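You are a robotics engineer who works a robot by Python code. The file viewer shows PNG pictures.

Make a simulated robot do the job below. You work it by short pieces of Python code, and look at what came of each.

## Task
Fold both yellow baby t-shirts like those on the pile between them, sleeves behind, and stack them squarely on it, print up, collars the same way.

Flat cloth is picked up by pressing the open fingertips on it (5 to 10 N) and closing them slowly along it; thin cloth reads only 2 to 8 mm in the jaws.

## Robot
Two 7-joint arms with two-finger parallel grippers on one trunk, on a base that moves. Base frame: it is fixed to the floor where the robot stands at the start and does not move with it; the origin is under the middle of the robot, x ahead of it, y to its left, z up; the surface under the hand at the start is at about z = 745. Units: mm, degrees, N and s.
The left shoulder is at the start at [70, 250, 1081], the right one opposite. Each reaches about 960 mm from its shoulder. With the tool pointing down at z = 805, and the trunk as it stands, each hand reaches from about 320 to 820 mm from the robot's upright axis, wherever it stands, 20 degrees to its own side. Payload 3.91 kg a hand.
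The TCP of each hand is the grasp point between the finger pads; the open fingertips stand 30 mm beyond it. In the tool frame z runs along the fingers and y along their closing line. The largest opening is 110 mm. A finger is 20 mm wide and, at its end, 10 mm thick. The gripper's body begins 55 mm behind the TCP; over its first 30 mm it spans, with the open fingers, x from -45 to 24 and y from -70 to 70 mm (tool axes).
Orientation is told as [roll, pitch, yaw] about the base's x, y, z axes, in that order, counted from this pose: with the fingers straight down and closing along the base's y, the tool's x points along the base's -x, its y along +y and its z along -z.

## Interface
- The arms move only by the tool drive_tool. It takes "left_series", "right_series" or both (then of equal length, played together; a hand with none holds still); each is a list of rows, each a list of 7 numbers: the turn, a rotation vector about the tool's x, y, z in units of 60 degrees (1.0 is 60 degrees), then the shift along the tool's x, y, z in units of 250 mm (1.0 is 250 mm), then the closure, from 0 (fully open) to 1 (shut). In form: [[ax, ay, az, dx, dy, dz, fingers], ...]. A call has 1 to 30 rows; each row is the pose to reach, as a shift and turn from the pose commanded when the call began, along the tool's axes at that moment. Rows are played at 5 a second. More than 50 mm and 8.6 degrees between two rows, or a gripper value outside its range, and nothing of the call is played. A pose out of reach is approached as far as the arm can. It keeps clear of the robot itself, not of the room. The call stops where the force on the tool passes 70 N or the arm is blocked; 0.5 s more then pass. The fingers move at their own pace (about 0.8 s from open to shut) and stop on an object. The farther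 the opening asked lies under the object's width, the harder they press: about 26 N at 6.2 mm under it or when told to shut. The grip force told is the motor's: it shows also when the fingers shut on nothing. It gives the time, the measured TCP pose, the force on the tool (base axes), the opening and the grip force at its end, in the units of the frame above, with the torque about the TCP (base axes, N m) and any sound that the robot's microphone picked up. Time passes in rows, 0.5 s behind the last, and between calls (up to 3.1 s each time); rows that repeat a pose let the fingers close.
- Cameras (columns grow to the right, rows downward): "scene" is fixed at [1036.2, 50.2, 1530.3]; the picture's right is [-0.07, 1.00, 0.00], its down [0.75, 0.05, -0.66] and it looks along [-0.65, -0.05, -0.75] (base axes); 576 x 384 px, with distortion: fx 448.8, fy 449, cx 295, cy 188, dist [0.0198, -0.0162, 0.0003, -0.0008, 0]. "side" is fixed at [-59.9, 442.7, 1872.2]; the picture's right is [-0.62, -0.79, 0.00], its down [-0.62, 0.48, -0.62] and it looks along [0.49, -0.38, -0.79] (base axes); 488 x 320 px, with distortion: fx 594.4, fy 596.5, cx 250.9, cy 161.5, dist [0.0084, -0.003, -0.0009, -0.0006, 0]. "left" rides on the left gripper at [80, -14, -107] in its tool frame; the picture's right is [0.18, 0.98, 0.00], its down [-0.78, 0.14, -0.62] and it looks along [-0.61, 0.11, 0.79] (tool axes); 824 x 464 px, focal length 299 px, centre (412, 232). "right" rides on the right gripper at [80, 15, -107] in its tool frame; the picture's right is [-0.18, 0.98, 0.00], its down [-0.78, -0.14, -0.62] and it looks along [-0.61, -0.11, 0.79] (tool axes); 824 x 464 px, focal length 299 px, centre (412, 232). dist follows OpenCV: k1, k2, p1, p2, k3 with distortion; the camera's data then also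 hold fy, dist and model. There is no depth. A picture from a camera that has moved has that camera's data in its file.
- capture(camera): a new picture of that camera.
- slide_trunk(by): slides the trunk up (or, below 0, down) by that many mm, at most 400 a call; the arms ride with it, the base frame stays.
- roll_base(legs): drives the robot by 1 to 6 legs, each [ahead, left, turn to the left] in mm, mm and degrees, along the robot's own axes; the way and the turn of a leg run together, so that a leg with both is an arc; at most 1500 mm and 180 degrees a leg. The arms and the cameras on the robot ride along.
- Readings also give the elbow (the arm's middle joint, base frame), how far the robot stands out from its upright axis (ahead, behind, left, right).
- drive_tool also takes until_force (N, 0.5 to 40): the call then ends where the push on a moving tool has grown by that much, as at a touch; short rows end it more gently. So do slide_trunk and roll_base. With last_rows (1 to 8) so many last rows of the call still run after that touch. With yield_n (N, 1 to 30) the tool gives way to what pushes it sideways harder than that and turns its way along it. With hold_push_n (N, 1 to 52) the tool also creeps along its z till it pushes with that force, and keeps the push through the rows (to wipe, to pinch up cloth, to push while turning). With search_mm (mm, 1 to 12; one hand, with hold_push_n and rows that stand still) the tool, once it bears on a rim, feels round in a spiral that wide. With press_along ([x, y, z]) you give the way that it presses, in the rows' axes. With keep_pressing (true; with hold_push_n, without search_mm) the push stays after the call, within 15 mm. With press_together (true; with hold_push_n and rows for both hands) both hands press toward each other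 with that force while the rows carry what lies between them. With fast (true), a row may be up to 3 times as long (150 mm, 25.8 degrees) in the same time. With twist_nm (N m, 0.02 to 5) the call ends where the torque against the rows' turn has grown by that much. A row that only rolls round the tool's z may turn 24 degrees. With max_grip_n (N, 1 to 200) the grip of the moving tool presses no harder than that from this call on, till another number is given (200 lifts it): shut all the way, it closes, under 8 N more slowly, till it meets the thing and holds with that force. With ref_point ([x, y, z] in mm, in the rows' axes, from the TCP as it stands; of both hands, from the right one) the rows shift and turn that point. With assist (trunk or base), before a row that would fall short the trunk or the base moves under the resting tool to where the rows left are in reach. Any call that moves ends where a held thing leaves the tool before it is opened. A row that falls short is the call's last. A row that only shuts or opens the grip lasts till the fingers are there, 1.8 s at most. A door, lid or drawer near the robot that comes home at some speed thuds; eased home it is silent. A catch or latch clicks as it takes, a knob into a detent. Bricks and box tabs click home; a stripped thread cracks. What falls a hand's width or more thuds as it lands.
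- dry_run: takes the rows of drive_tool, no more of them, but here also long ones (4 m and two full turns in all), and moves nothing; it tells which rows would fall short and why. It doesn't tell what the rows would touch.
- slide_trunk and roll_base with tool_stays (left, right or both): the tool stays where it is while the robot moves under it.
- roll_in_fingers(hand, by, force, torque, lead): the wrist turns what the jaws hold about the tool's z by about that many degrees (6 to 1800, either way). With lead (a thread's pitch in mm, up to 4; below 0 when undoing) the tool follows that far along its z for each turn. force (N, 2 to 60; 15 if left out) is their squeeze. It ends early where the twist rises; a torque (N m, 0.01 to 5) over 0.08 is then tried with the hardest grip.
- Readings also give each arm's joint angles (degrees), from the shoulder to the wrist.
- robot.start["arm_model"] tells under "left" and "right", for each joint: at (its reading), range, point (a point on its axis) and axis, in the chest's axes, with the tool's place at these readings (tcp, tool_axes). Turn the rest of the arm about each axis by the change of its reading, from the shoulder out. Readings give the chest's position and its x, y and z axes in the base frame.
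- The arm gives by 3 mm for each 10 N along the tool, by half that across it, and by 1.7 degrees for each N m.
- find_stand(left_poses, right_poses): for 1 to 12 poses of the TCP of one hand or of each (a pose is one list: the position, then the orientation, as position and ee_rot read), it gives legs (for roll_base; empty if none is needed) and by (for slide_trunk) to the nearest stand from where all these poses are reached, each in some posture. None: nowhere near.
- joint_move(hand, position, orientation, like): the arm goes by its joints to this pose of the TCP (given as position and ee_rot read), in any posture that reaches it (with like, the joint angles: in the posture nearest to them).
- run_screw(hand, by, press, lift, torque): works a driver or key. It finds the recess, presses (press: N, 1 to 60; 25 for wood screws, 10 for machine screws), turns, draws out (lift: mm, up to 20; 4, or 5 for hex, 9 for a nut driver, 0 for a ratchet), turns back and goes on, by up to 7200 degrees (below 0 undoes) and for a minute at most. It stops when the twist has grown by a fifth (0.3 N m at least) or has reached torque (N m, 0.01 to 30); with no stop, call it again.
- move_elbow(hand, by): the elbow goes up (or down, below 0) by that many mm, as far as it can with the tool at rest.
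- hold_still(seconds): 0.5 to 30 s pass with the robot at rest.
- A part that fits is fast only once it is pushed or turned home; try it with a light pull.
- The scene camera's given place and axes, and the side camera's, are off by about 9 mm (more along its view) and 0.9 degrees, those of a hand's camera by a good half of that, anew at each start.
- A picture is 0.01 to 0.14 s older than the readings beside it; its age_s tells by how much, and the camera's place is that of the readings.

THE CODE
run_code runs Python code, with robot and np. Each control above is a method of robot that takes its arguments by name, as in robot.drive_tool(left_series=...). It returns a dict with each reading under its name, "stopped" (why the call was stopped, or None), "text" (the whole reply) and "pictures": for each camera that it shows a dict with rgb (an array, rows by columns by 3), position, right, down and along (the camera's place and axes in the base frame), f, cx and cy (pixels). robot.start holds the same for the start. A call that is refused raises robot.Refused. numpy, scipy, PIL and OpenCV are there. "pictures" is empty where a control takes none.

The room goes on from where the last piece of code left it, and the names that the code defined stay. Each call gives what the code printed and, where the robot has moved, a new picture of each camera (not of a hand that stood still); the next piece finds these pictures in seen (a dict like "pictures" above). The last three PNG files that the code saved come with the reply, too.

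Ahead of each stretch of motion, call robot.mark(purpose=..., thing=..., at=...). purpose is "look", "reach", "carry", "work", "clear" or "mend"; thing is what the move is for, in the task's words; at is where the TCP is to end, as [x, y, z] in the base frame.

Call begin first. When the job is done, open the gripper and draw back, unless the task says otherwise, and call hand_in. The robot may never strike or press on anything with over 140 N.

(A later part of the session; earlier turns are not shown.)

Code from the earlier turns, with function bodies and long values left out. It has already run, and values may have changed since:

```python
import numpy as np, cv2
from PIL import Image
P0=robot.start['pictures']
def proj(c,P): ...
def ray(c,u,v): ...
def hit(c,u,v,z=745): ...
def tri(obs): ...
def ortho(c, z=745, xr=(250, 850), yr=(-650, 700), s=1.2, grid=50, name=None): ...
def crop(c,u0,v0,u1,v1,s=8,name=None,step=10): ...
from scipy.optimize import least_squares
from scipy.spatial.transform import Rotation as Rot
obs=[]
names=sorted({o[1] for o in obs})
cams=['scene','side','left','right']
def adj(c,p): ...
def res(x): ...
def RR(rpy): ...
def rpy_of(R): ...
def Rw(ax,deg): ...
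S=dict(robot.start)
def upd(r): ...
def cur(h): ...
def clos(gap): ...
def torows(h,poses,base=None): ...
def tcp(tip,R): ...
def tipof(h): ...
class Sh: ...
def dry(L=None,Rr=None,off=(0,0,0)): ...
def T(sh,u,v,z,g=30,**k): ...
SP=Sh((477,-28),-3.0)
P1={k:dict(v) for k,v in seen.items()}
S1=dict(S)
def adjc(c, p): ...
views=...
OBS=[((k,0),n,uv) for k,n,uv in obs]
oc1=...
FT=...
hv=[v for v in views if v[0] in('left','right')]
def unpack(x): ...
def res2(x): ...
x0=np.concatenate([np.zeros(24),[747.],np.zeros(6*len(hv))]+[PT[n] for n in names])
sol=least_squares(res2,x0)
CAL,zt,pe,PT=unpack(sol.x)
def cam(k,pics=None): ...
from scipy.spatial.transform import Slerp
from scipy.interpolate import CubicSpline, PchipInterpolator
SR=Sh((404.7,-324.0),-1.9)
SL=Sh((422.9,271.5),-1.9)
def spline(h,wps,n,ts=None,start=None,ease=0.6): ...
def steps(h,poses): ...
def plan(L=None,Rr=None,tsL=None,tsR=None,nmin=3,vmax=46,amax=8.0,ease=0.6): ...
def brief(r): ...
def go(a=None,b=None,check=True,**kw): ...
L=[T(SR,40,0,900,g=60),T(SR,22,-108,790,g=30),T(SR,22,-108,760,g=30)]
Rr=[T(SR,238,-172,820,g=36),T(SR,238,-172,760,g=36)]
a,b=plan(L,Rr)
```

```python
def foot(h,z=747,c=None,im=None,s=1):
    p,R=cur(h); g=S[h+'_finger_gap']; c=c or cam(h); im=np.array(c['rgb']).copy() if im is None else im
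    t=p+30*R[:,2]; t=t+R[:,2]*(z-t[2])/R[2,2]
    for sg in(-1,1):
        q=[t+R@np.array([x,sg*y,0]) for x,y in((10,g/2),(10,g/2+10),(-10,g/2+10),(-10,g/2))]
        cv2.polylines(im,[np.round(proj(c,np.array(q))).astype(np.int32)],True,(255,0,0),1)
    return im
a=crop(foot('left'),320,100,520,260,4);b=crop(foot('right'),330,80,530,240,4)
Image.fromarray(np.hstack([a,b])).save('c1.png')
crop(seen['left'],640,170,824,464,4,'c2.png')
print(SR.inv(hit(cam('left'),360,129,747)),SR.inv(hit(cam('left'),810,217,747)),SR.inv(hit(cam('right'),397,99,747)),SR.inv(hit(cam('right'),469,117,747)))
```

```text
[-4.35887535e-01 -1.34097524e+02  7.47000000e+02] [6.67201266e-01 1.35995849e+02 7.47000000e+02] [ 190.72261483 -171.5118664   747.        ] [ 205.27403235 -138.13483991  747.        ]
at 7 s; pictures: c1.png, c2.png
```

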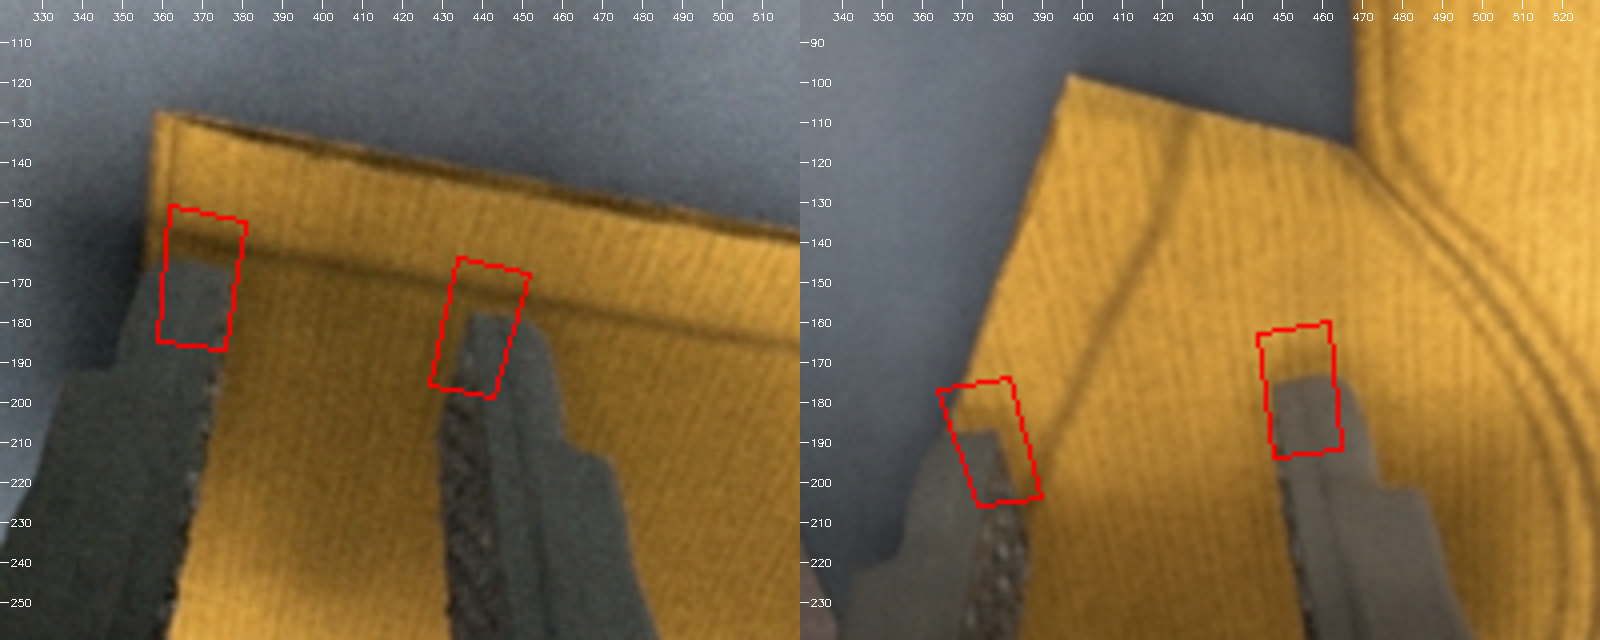

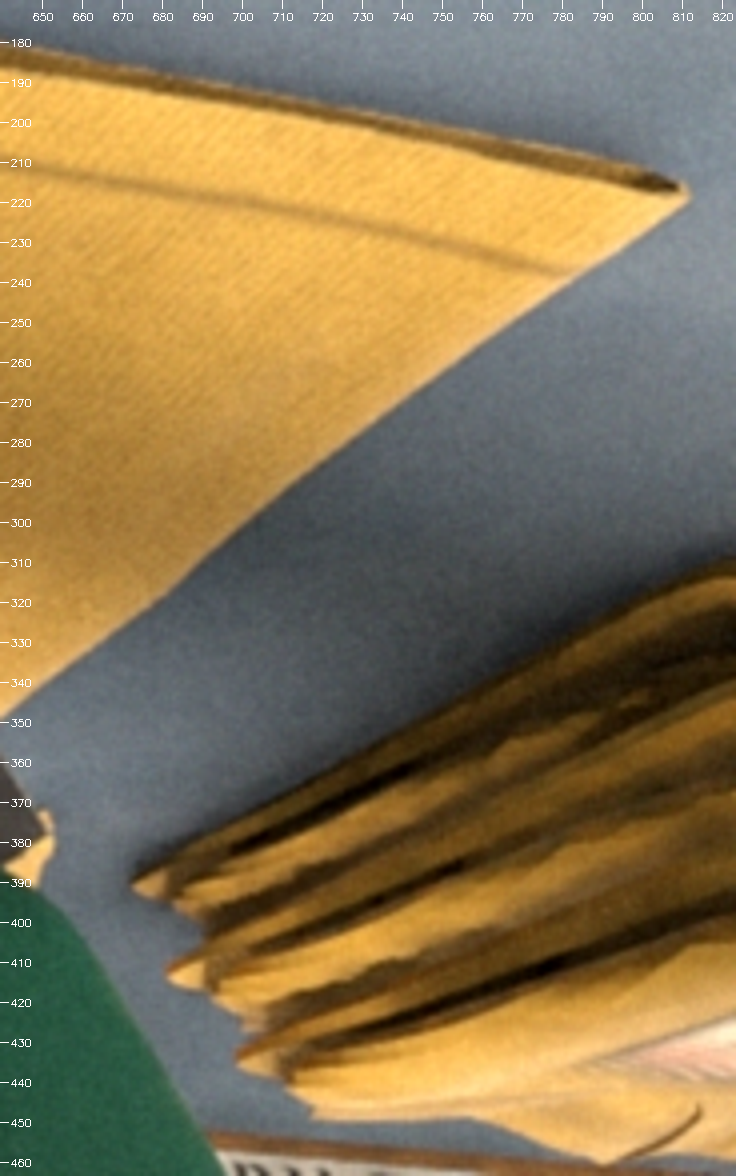

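```python
def rel(h,d,g,R=None):
    p,Ra=cur(h); return (p+np.array(d,float),Ra if R is None else R,g)
a=[rel('left',[0,0,-z],30) for z in (5,9,9,9,9,9,9)]
b=[rel('right',[0,0,-z],36) for z in (5,9,9,9,9,9,9)]
robot.mark(purpose="reach",thing="right yellow baby t-shirt: outer hem corner and sleeve",at=[636,-502,776])
r=go(a,b,check=False,hold_push_n=7)
```

```text
t 8.1 stopped None
left tip [ 422.2 -432.2  745.2] rot [-0.1, 0.1, -1.7] F [1.0, 0.3, 8.0] M [0.1, -0.01, -0.01] gap 29.1 gf 0.1 j [91.9, 1.2, -108.6, 102.6, 87.6, -71.4, 99.9]
right tip [ 636.3 -502.3  745.4] rot [-0.2, 0.0, -1.7] F [-1.2, -0.8, 7.7] M [-0.09, 0.04, 0.01] gap 35.0 gf 0.0 j [85.6, 34.6, -99.9, 88.7, -93.7, 77.7, -123.6]
left joints allow a turn about the tool's z of: [270.0, -70.0]
right joints allow a turn about the tool's z of: [290.0, -40.0]
at 8 s; pictures: scene, right, left, side
```

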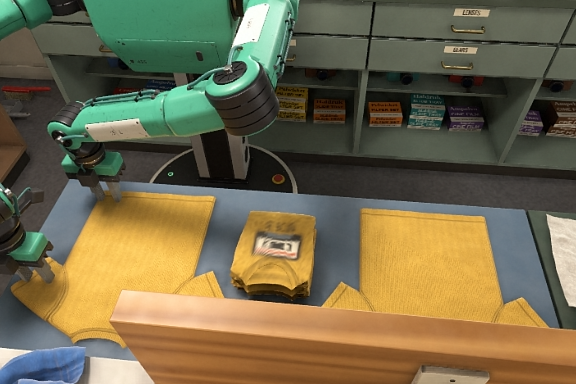

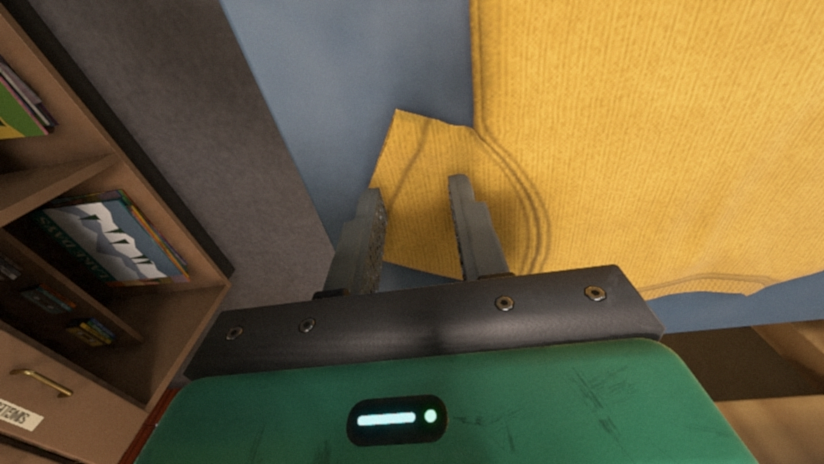

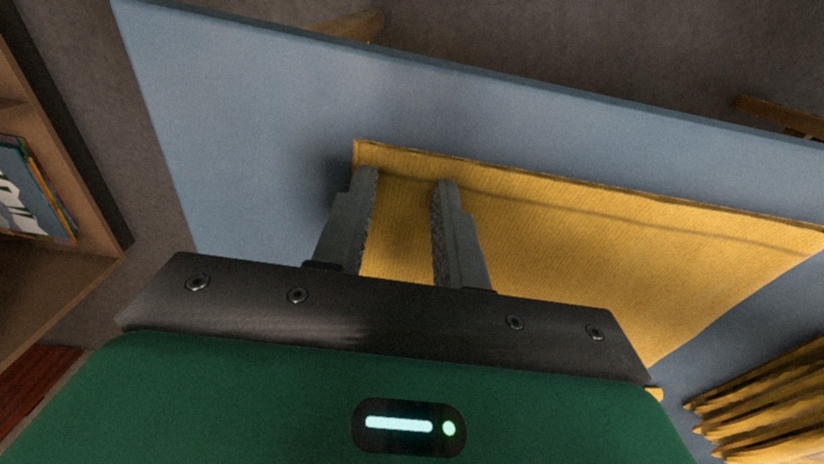

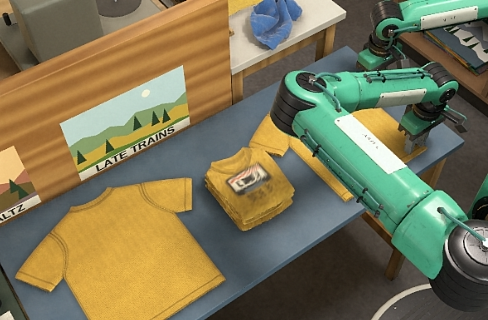

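```python
def pinchrows(h,dirv,g0,n=7,hold=2,frac=0.5):
    out=[]
    for i in range(1,n+1):
        g=g0*(1-i/n); out.append(rel(h,np.array(dirv)*frac*min(g0-g,g0-4),g))
    return out+[out[-1]]*hold
a=pinchrows('left',SR.v,30);b=pinchrows('right',SR.v,36)
robot.mark(purpose="work",thing="right yellow baby t-shirt: pinch hem corner and sleeve",at=[637,-486,775])
r=go(a,b,check=False,hold_push_n=7)
a=crop(seen['left'],300,90,520,280,4);b=crop(seen['right'],310,80,530,270,4)
Image.fromarray(np.hstack([a,b])).save('c1.png')
```

```text
t 14.9 stopped None
left tip [ 422.6 -419.4  745.4] rot [-0.3, -0.1, -1.8] F [0.9, -2.0, 6.7] M [-0.01, 0.01, -0.01] gap 3.6 gf 25.7 j [92.0, 3.1, -108.8, 104.6, 86.8, -71.1, 100.0]
right tip [ 636.7 -487.   745.6] rot [-0.2, -0.1, -1.8] F [-0.8, -1.1, 6.9] M [-0.03, 0.01, 0.01] gap 4.0 gf 5.1 j [85.5, 32.9, -99.6, 88.2, -93.9, 77.8, -122.2]
left joints allow a turn about the tool's z of: [270.0, -70.0]
right joints allow a turn about the tool's z of: [290.0, -50.0]
at 15 s; pictures: scene, right, left, side, c1.png
```

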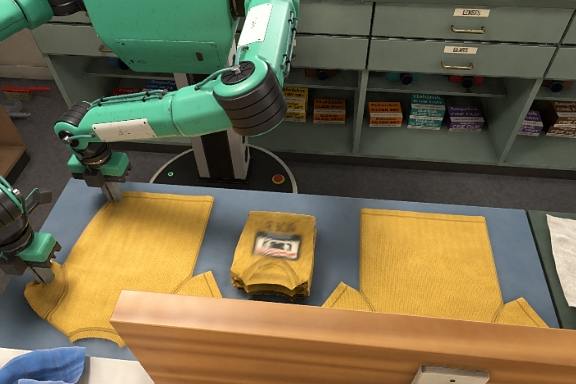

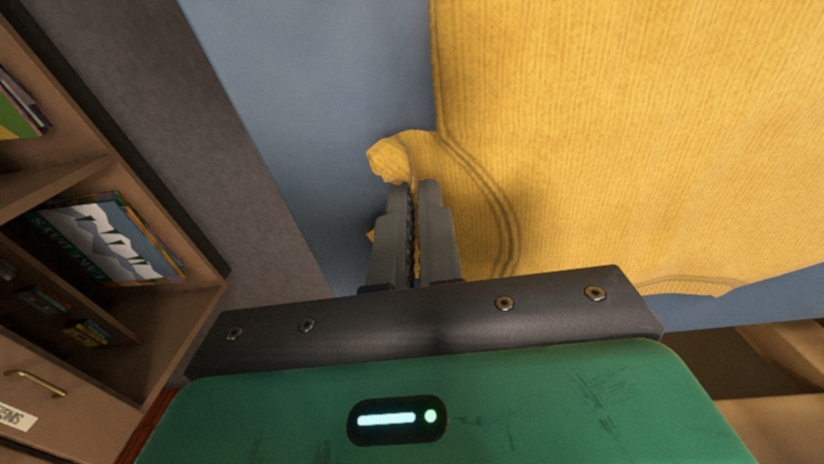

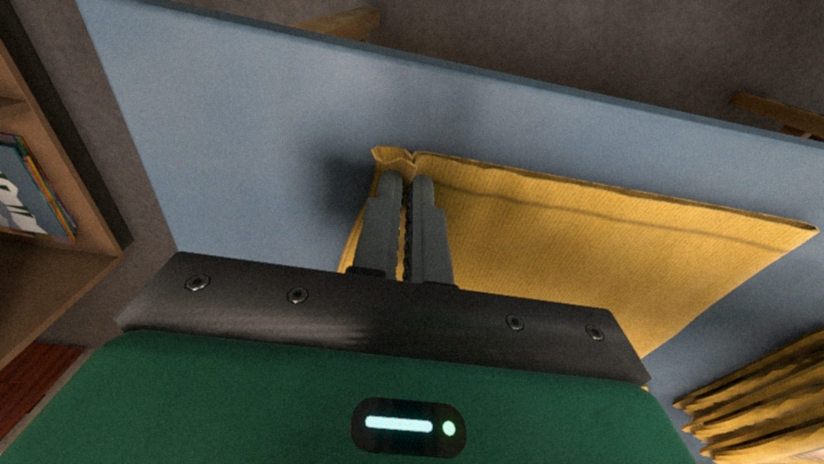

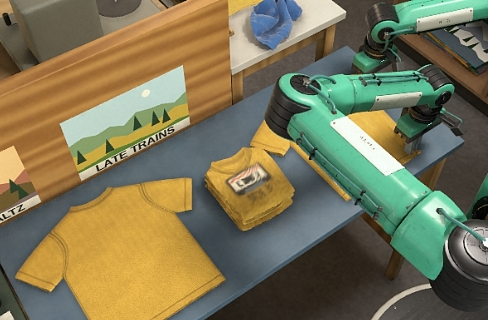

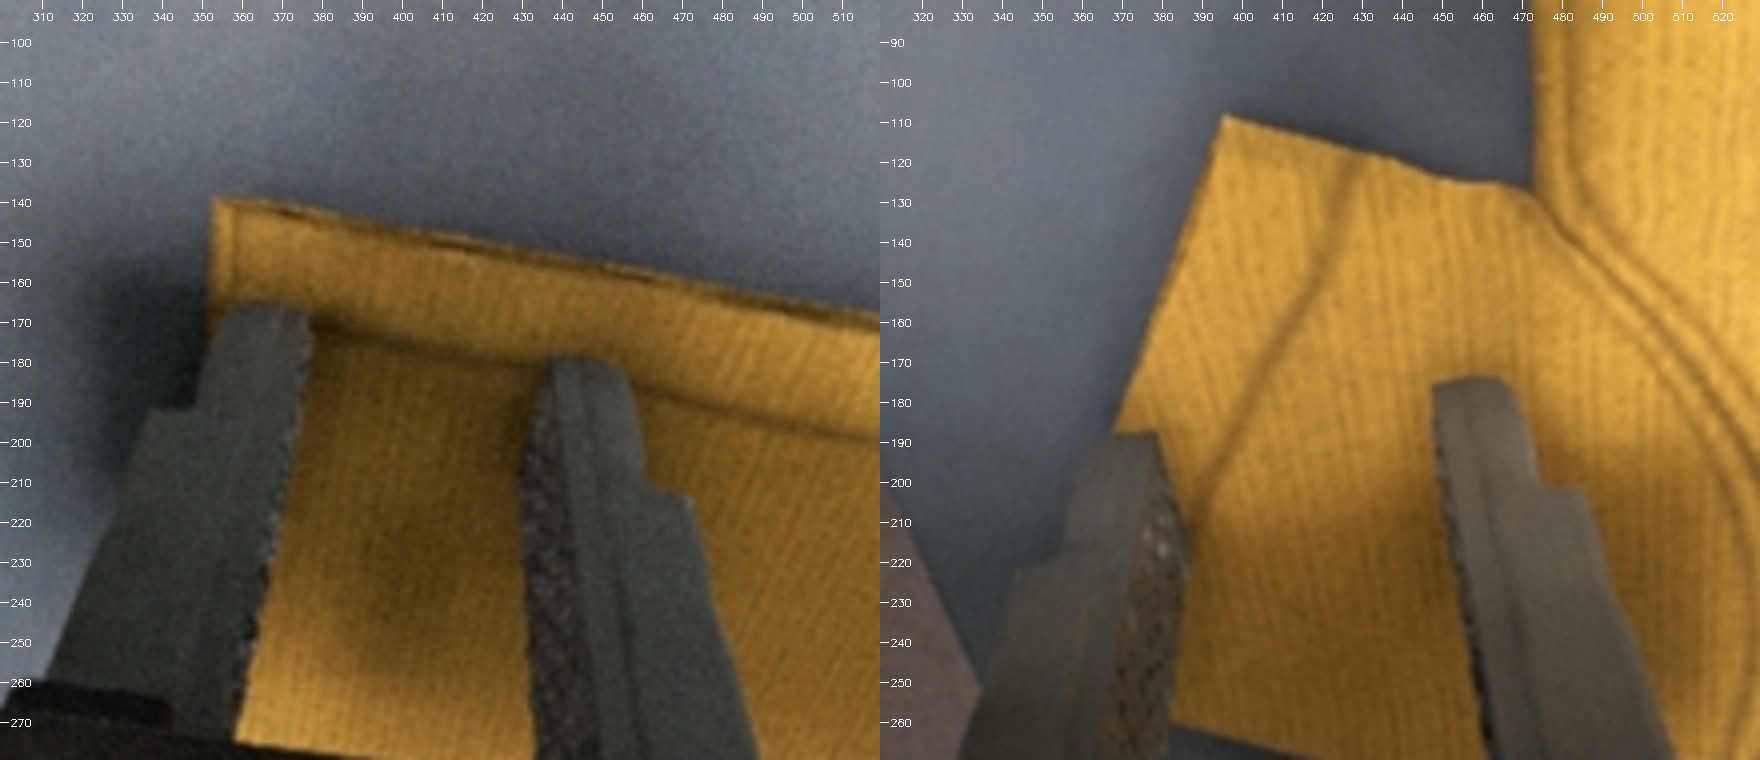

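```python
a=crop(seen['left'],300,90,520,280,4);b=crop(seen['right'],310,80,530,270,4)
Image.fromarray(np.hstack([a,b])).save('c1.png')
def orthoS(c,sh,z=747,ur=(-40,390),vr=(-240,240),s=1.8,grid=20,name=None):
    H=int((ur[1]-ur[0])*s);W=int((vr[1]-vr[0])*s)
    U=ur[1]-np.arange(H)/s; V=vr[1]-np.arange(W)/s
    UU,VV=np.meshgrid(U,V,indexing='ij')
    Pw=sh.O+UU[...,None]*sh.u+VV[...,None]*sh.v+np.array([0,0,z])
    uv=proj(c,Pw).astype(np.float32)
    im=cv2.remap(np.ascontiguousarray(c['rgb']),uv[...,0],uv[...,1],cv2.INTER_CUBIC)
    ov=im.copy()
    us=range(int(np.ceil(ur[0]/grid)*grid),int(ur[1]),grid); vs=range(int(np.ceil(vr[0]/grid)*grid),int(vr[1]),grid)
    for x in us: r=int(round((ur[1]-x)*s)); cv2.line(ov,(0,r),(W,r),(255,255,255),1)
    for y in vs: cc=int(round((vr[1]-y)*s)); cv2.line(ov,(cc,0),(cc,H),(255,255,255),1)
    im=cv2.addWeighted(im,0.82,ov,0.18,0)
    for x in us: r=int(round((ur[1]-x)*s)); cv2.putText(im,str(x),(2,r+4),0,0.38,(255,255,255),1)
    for y in vs: cc=int(round((vr[1]-y)*s)); cv2.putText(im,str(y),(cc-12,12),0,0.35,(255,255,255),1)
    if name: Image.fromarray(im).save(name)
    return im
Image.fromarray(np.hstack([orthoS(cam('scene'),SR),orthoS(cam('scene',P0),SR)])).save('c2.png')
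Image.fromarray(np.hstack([orthoS(cam('left'),SR),orthoS(cam('right'),SR)])).save('c3.png')
```

```text
at 15 s; pictures: c1.png, c2.png, c3.png
```

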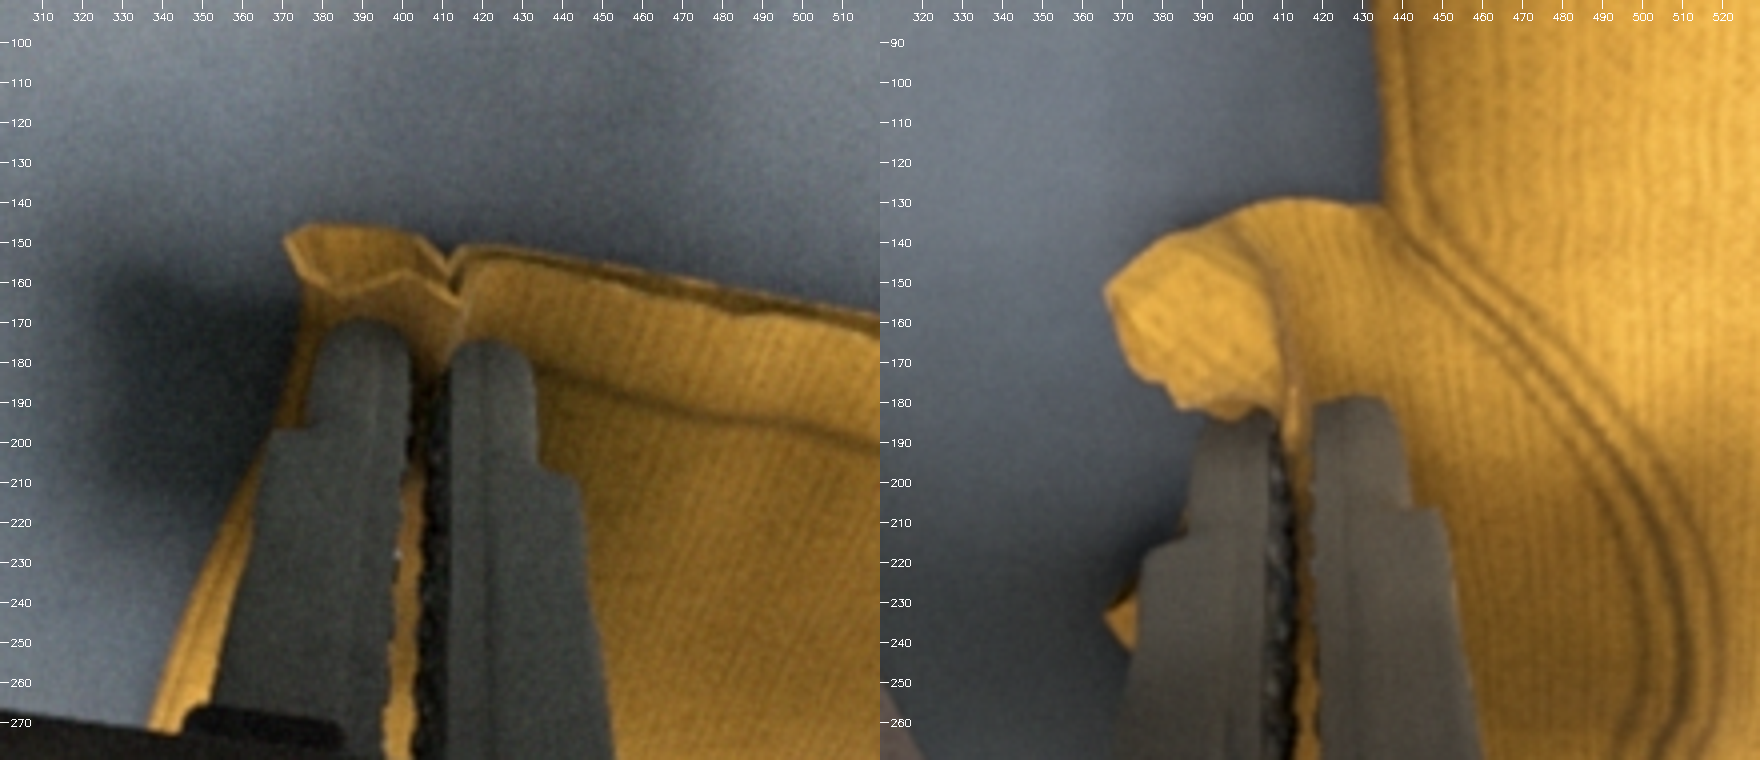

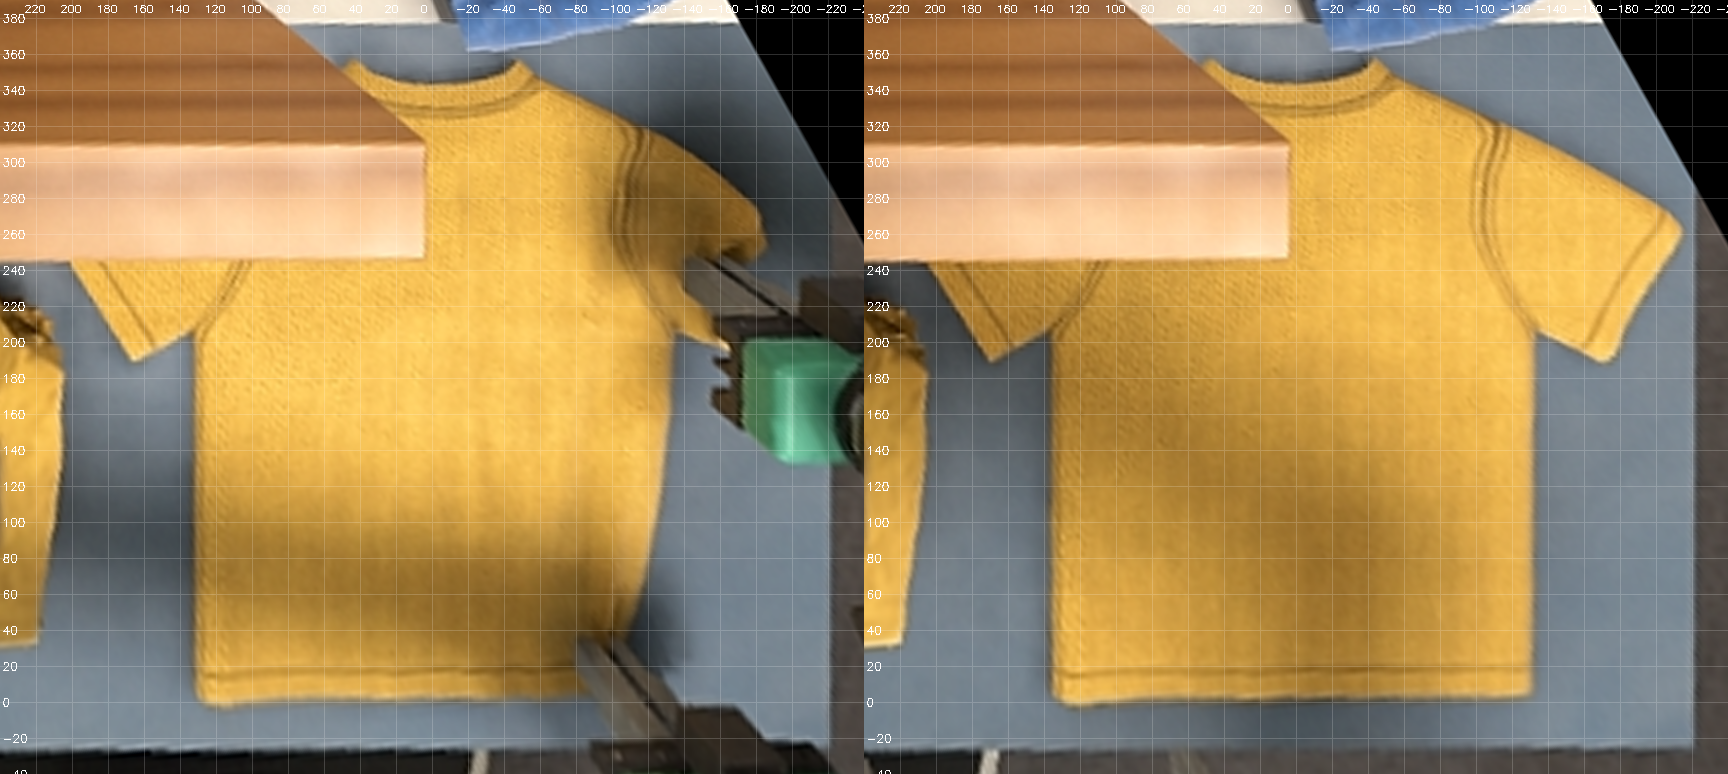

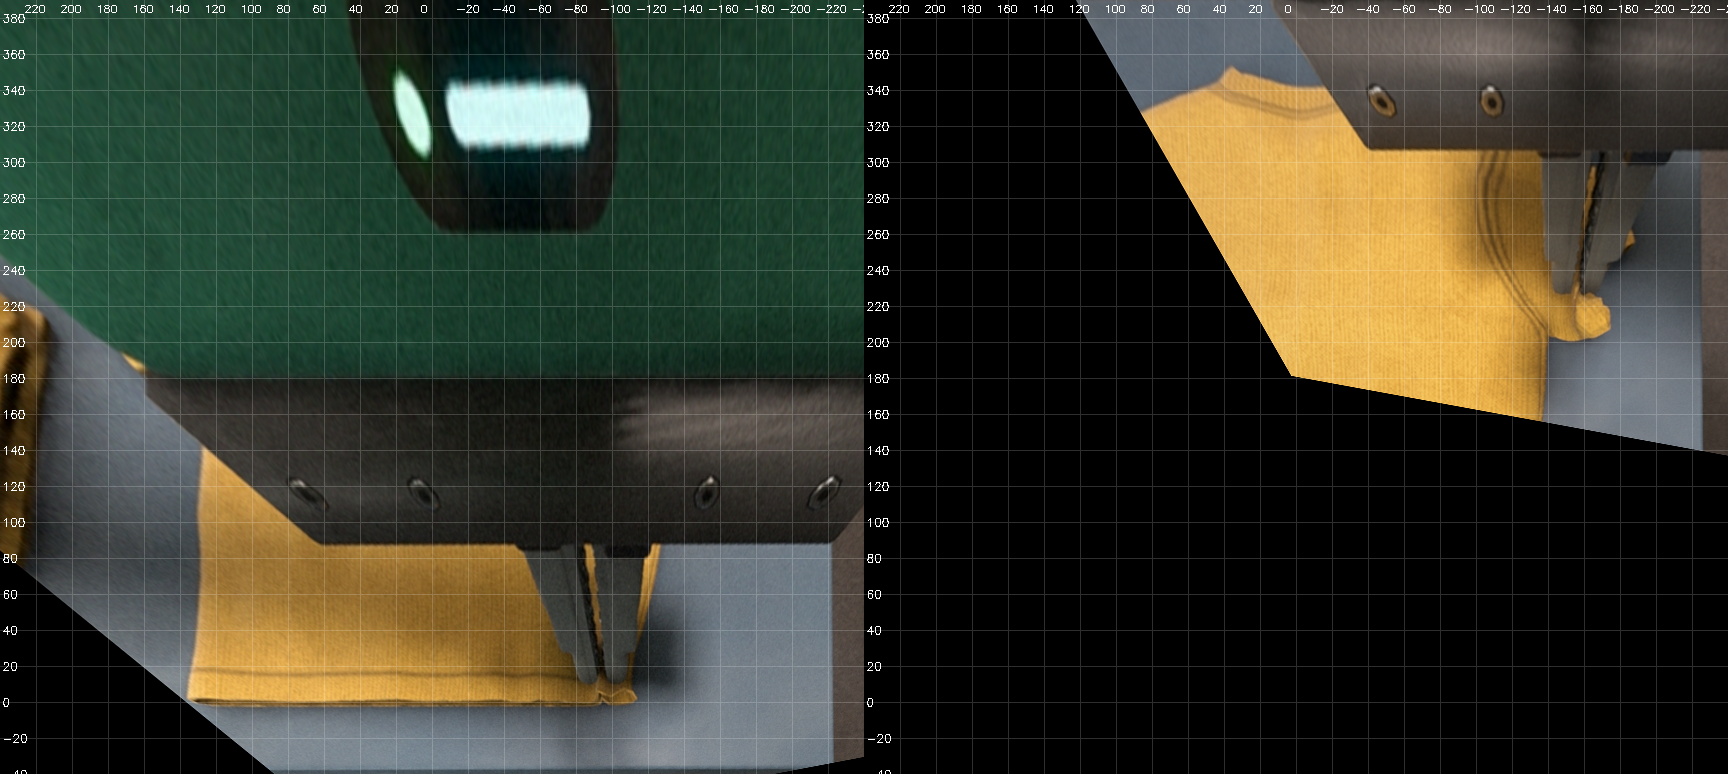

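```python
def cmd(h):
    p,R=cur(h); F=np.array(S[h+'_contact_force']); fz=F@R[:,2]
    if abs(fz)>2.5: p=p-R[:,2]*fz*0.3
    return p,R
def go(a=None,b=None,check=True,**kw):
    k={}
    if a: k['left_series']=torows('left',a,cmd('left'))
    if b: k['right_series']=torows('right',b,cmd('right'))
    if check:
        d=robot.dry_run(**k)
        if 'every row is in reach' not in d['text']: print('NOT RUN:',d['text']); return None
    r=upd(robot.drive_tool(**k,**kw)); brief(r); return r
def arc(sh,h,u1,v1,z1,H,n,lean_v=0,lean_u=0,yaw=0,lv0=0,lu0=0,g=0,lp=1.0):
    u0,v0,z0=sh.inv(tipof(h)); out=[]
    for i in range(1,n+1):
        s=i/n; s=0.5*s+0.5*(0.5-0.5*np.cos(np.pi*s)); th=np.pi*s; w=0.5-0.5*np.cos(th)
        out.append(T(sh,u0+(u1-u0)*w,v0+(v1-v0)*w,z0+(z1-z0)*w+H*np.sin(th),g=g,yaw=yaw,lean_v=lv0+(lean_v-lv0)*s**lp,lean_u=lu0+(lean_u-lu0)*s**lp))
    return out
print(SR.inv(tipof('left')),SR.inv(tipof('right')))
a=arc(SR,'left',22,-54,759,18,11,lean_v=35)
b=arc(SR,'right',238,-1,761,66,11,lean_v=35)
print(steps('left',a),steps('right',b))
robot.mark(purpose="work",thing="right yellow baby t-shirt: fold outer side and sleeve in",at=[float(v) for v in b[-1][0]])
r=go(a,b)
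```

```text
[ 21.09916506 -94.71117016 745.40045692] [ 237.32597088 -155.22306679  745.60022846]
(np.float64(9.676932657727452), 4.0817194036818965) (np.float64(30.207340756508874), 4.0817194036818965)
t 18.3 stopped None
left tip [ 426.1 -378.   757.5] rot [-34.8, 0.1, -1.7] F [0.1, -0.2, 0.0] M [0.05, 0.0, 0.0] gap 3.6 gf 26.1 j [82.4, 29.6, -104.4, 119.8, 73.7, -43.0, 91.7]
right tip [ 643.  -332.5  759.4] rot [-35.1, 0.0, -1.8] F [-1.0, -0.2, -0.5] M [-0.02, -0.08, 0.07] gap 3.8 gf 3.9 j [87.9, -6.1, -110.4, 58.0, -95.7, 103.7, -114.6]
left joints allow a turn about the tool's z of: [360.0, -90.0]
right joints allow a turn about the tool's z of: [290.0, -50.0]
at 18 s; pictures: scene, right, left, side
```

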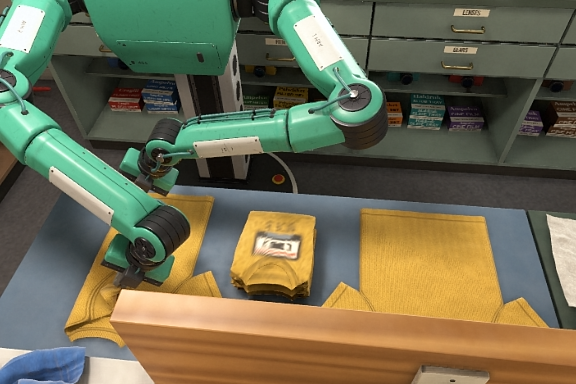

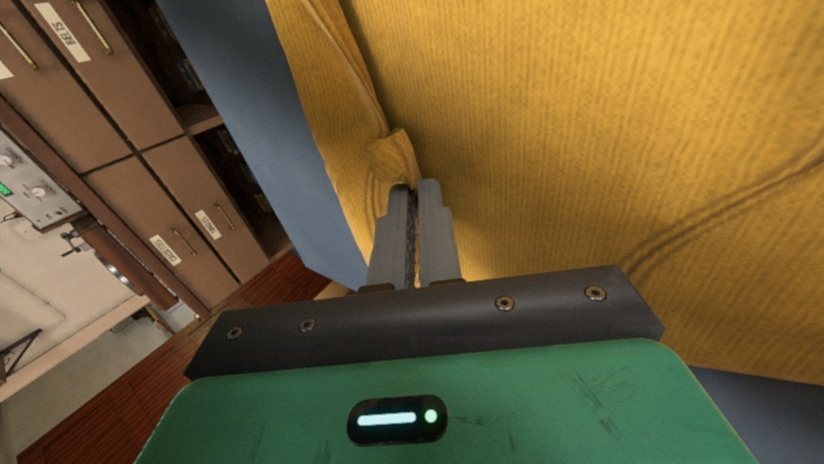

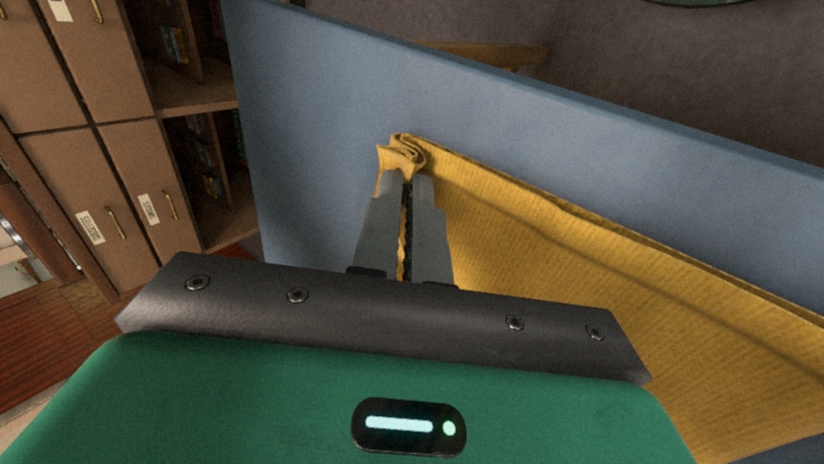

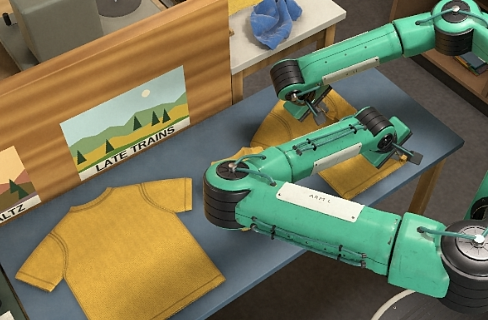

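```python
a=crop(seen['left'],320,100,500,240,5);b=crop(seen['right'],280,0,480,240,3)
b=np.vstack([b[:700]]);Image.fromarray(np.hstack([a,b])).save('c1.png')
def show(sh,ks=('scene','side','left','right'),z=750,vr=(-200,200),ur=(-40,390),s=2.0,pics=None):
    ims=[orthoS(cam(k,pics),sh,z=z,vr=vr,ur=ur,s=s) for k in ks]
    for i in range(0,len(ims),2): Image.fromarray(np.hstack(ims[i:i+2])).save(f'v{i//2}.png')
show(SR)
```

```text
at 18 s; pictures: c1.png, v0.png, v1.png
```

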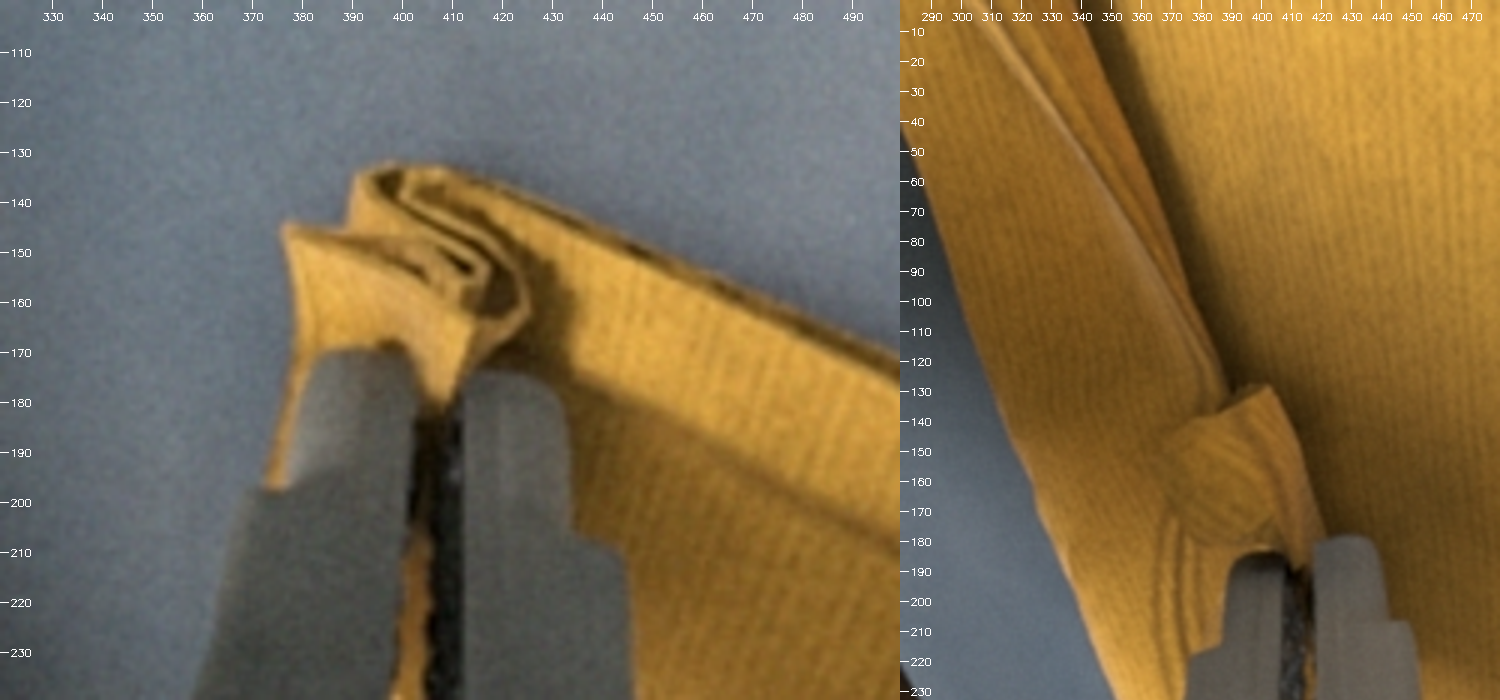

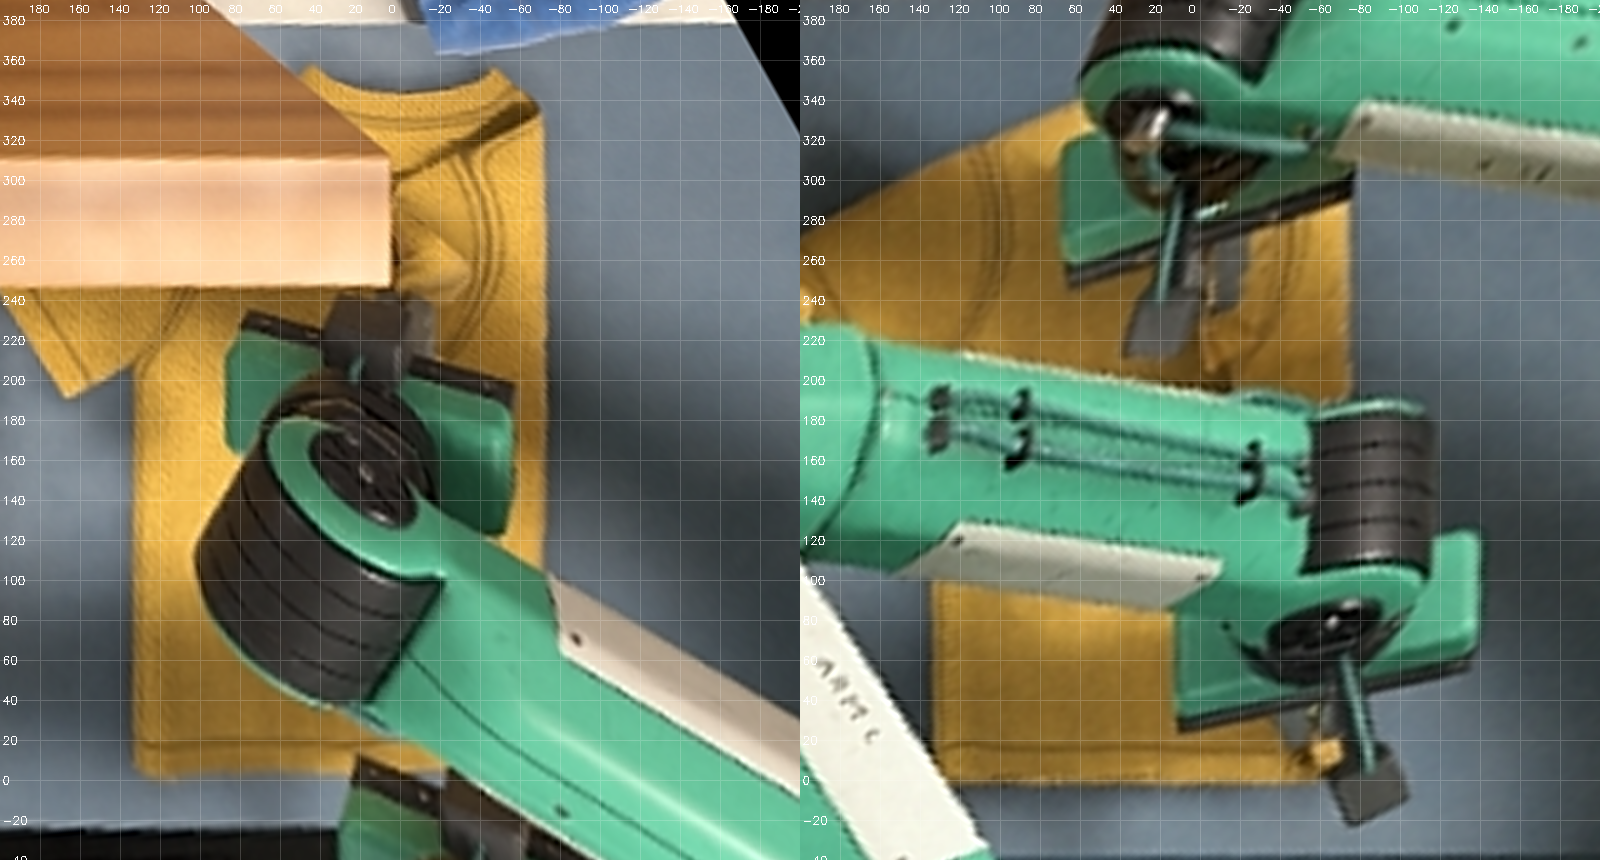

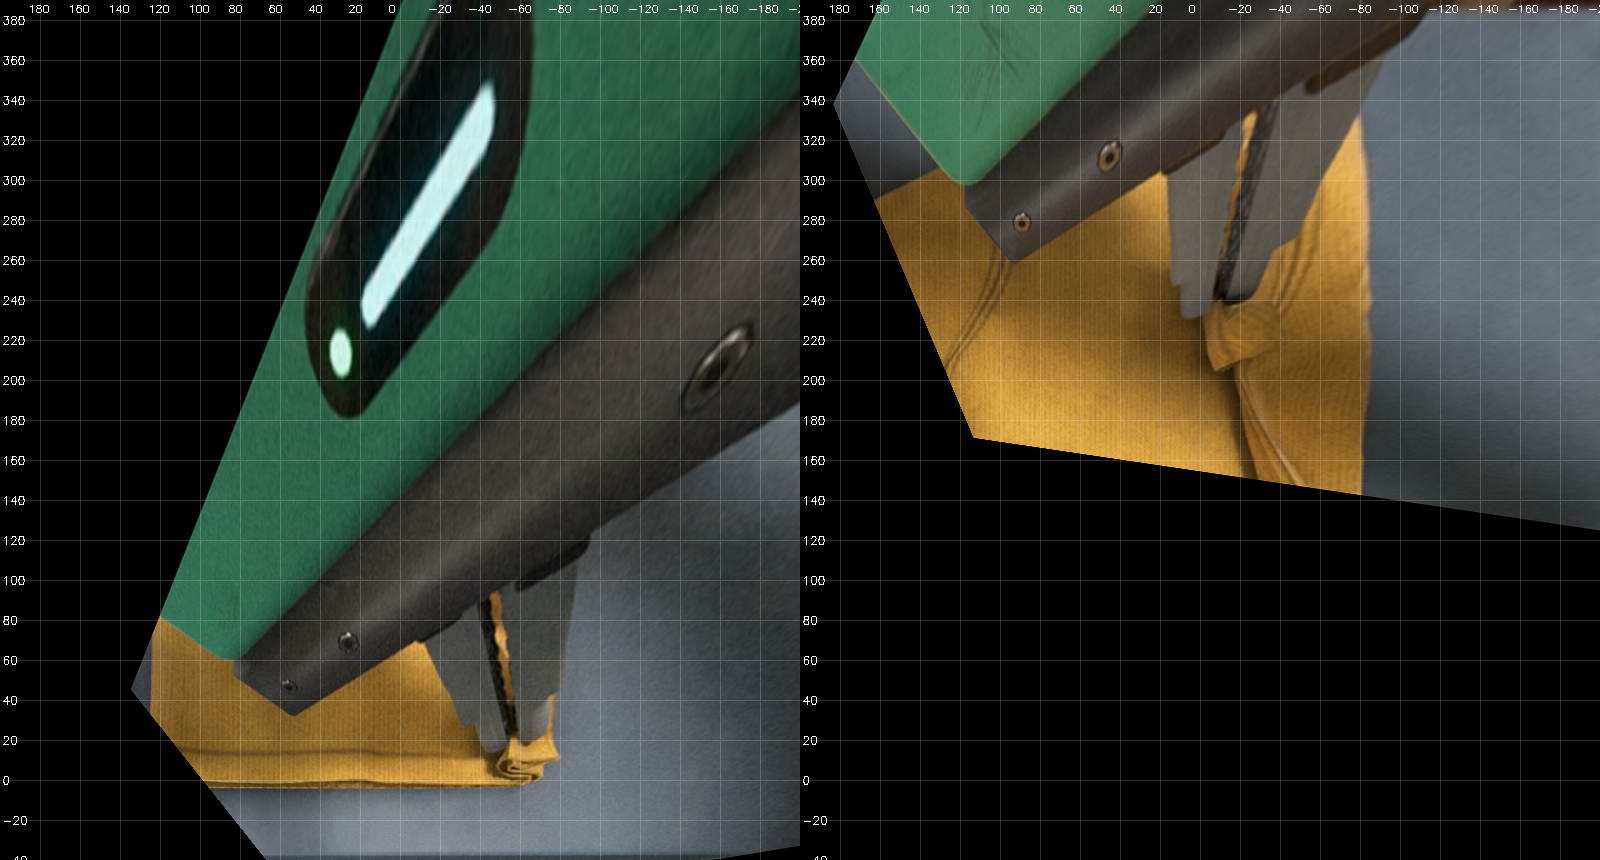

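```python
a=[T(SR,22,-51,761,g=10,lean_v=35),T(SR,22,-46,763,g=18,lean_v=35),T(SR,22,-34,765,g=22,lean_v=35),T(SR,22,-18,768,g=24,lean_v=33),T(SR,22,2,778,g=24,lean_v=28)]
b=[T(SR,238,2,763,g=10,lean_v=35),T(SR,238,7,765,g=18,lean_v=35),T(SR,238,20,767,g=22,lean_v=35),T(SR,238,40,771,g=26,lean_v=33),T(SR,238,65,782,g=28,lean_v=28)]
a+=spline('left',[T(SR,21,70,795,g=26,lean_v=10),T(SR,20,112,778,g=26),T(SR,20,113,762,g=26)],7,start=a[-1],ease=0.3)
b+=spline('right',[T(SR,238,130,800,g=30,lean_v=10),T(SR,240,176,780,g=30),T(SR,240,177,762,g=30)],7,start=b[-1],ease=0.3)
print(steps('left',a),steps('right',b))
robot.mark(purpose="reach",thing="right yellow baby t-shirt: inner hem corner and sleeve",at=[float(v) for v in b[-1][0]])
r=go(a,b)
if r: show(SR,pics=r['pictures'] if len(r['pictures'])==4 else {k:robot.capture(camera=k)['pictures'][k] for k in cams})
```

```text
(np.float64(22.280452133565795), 5.144774278813443) (np.float64(25.871242172227948), 5.203962733201673)
t 21.9 stopped None
left tip [ 428.2 -211.   762. ] rot [0.0, 0.2, -2.0] F [0.1, -0.1, -0.6] M [0.01, 0.0, 0.01] gap 24.6 gf 0.0 j [96.7, 34.1, -113.4, 124.9, 83.1, -70.8, 89.0]
right tip [ 651.8 -154.9  761.8] rot [0.0, 0.0, -2.2] F [-0.2, 0.0, -0.3] M [0.0, -0.02, 0.01] gap 28.9 gf 0.1 j [83.9, -12.2, -96.0, 48.8, -91.6, 82.4, -116.5]
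left joints allow a turn about the tool's z of: [260.0, -80.0]
right joints allow a turn about the tool's z of: [290.0, -50.0]
at 22 s; pictures: scene, right, left, side, v0.png, v1.png
```

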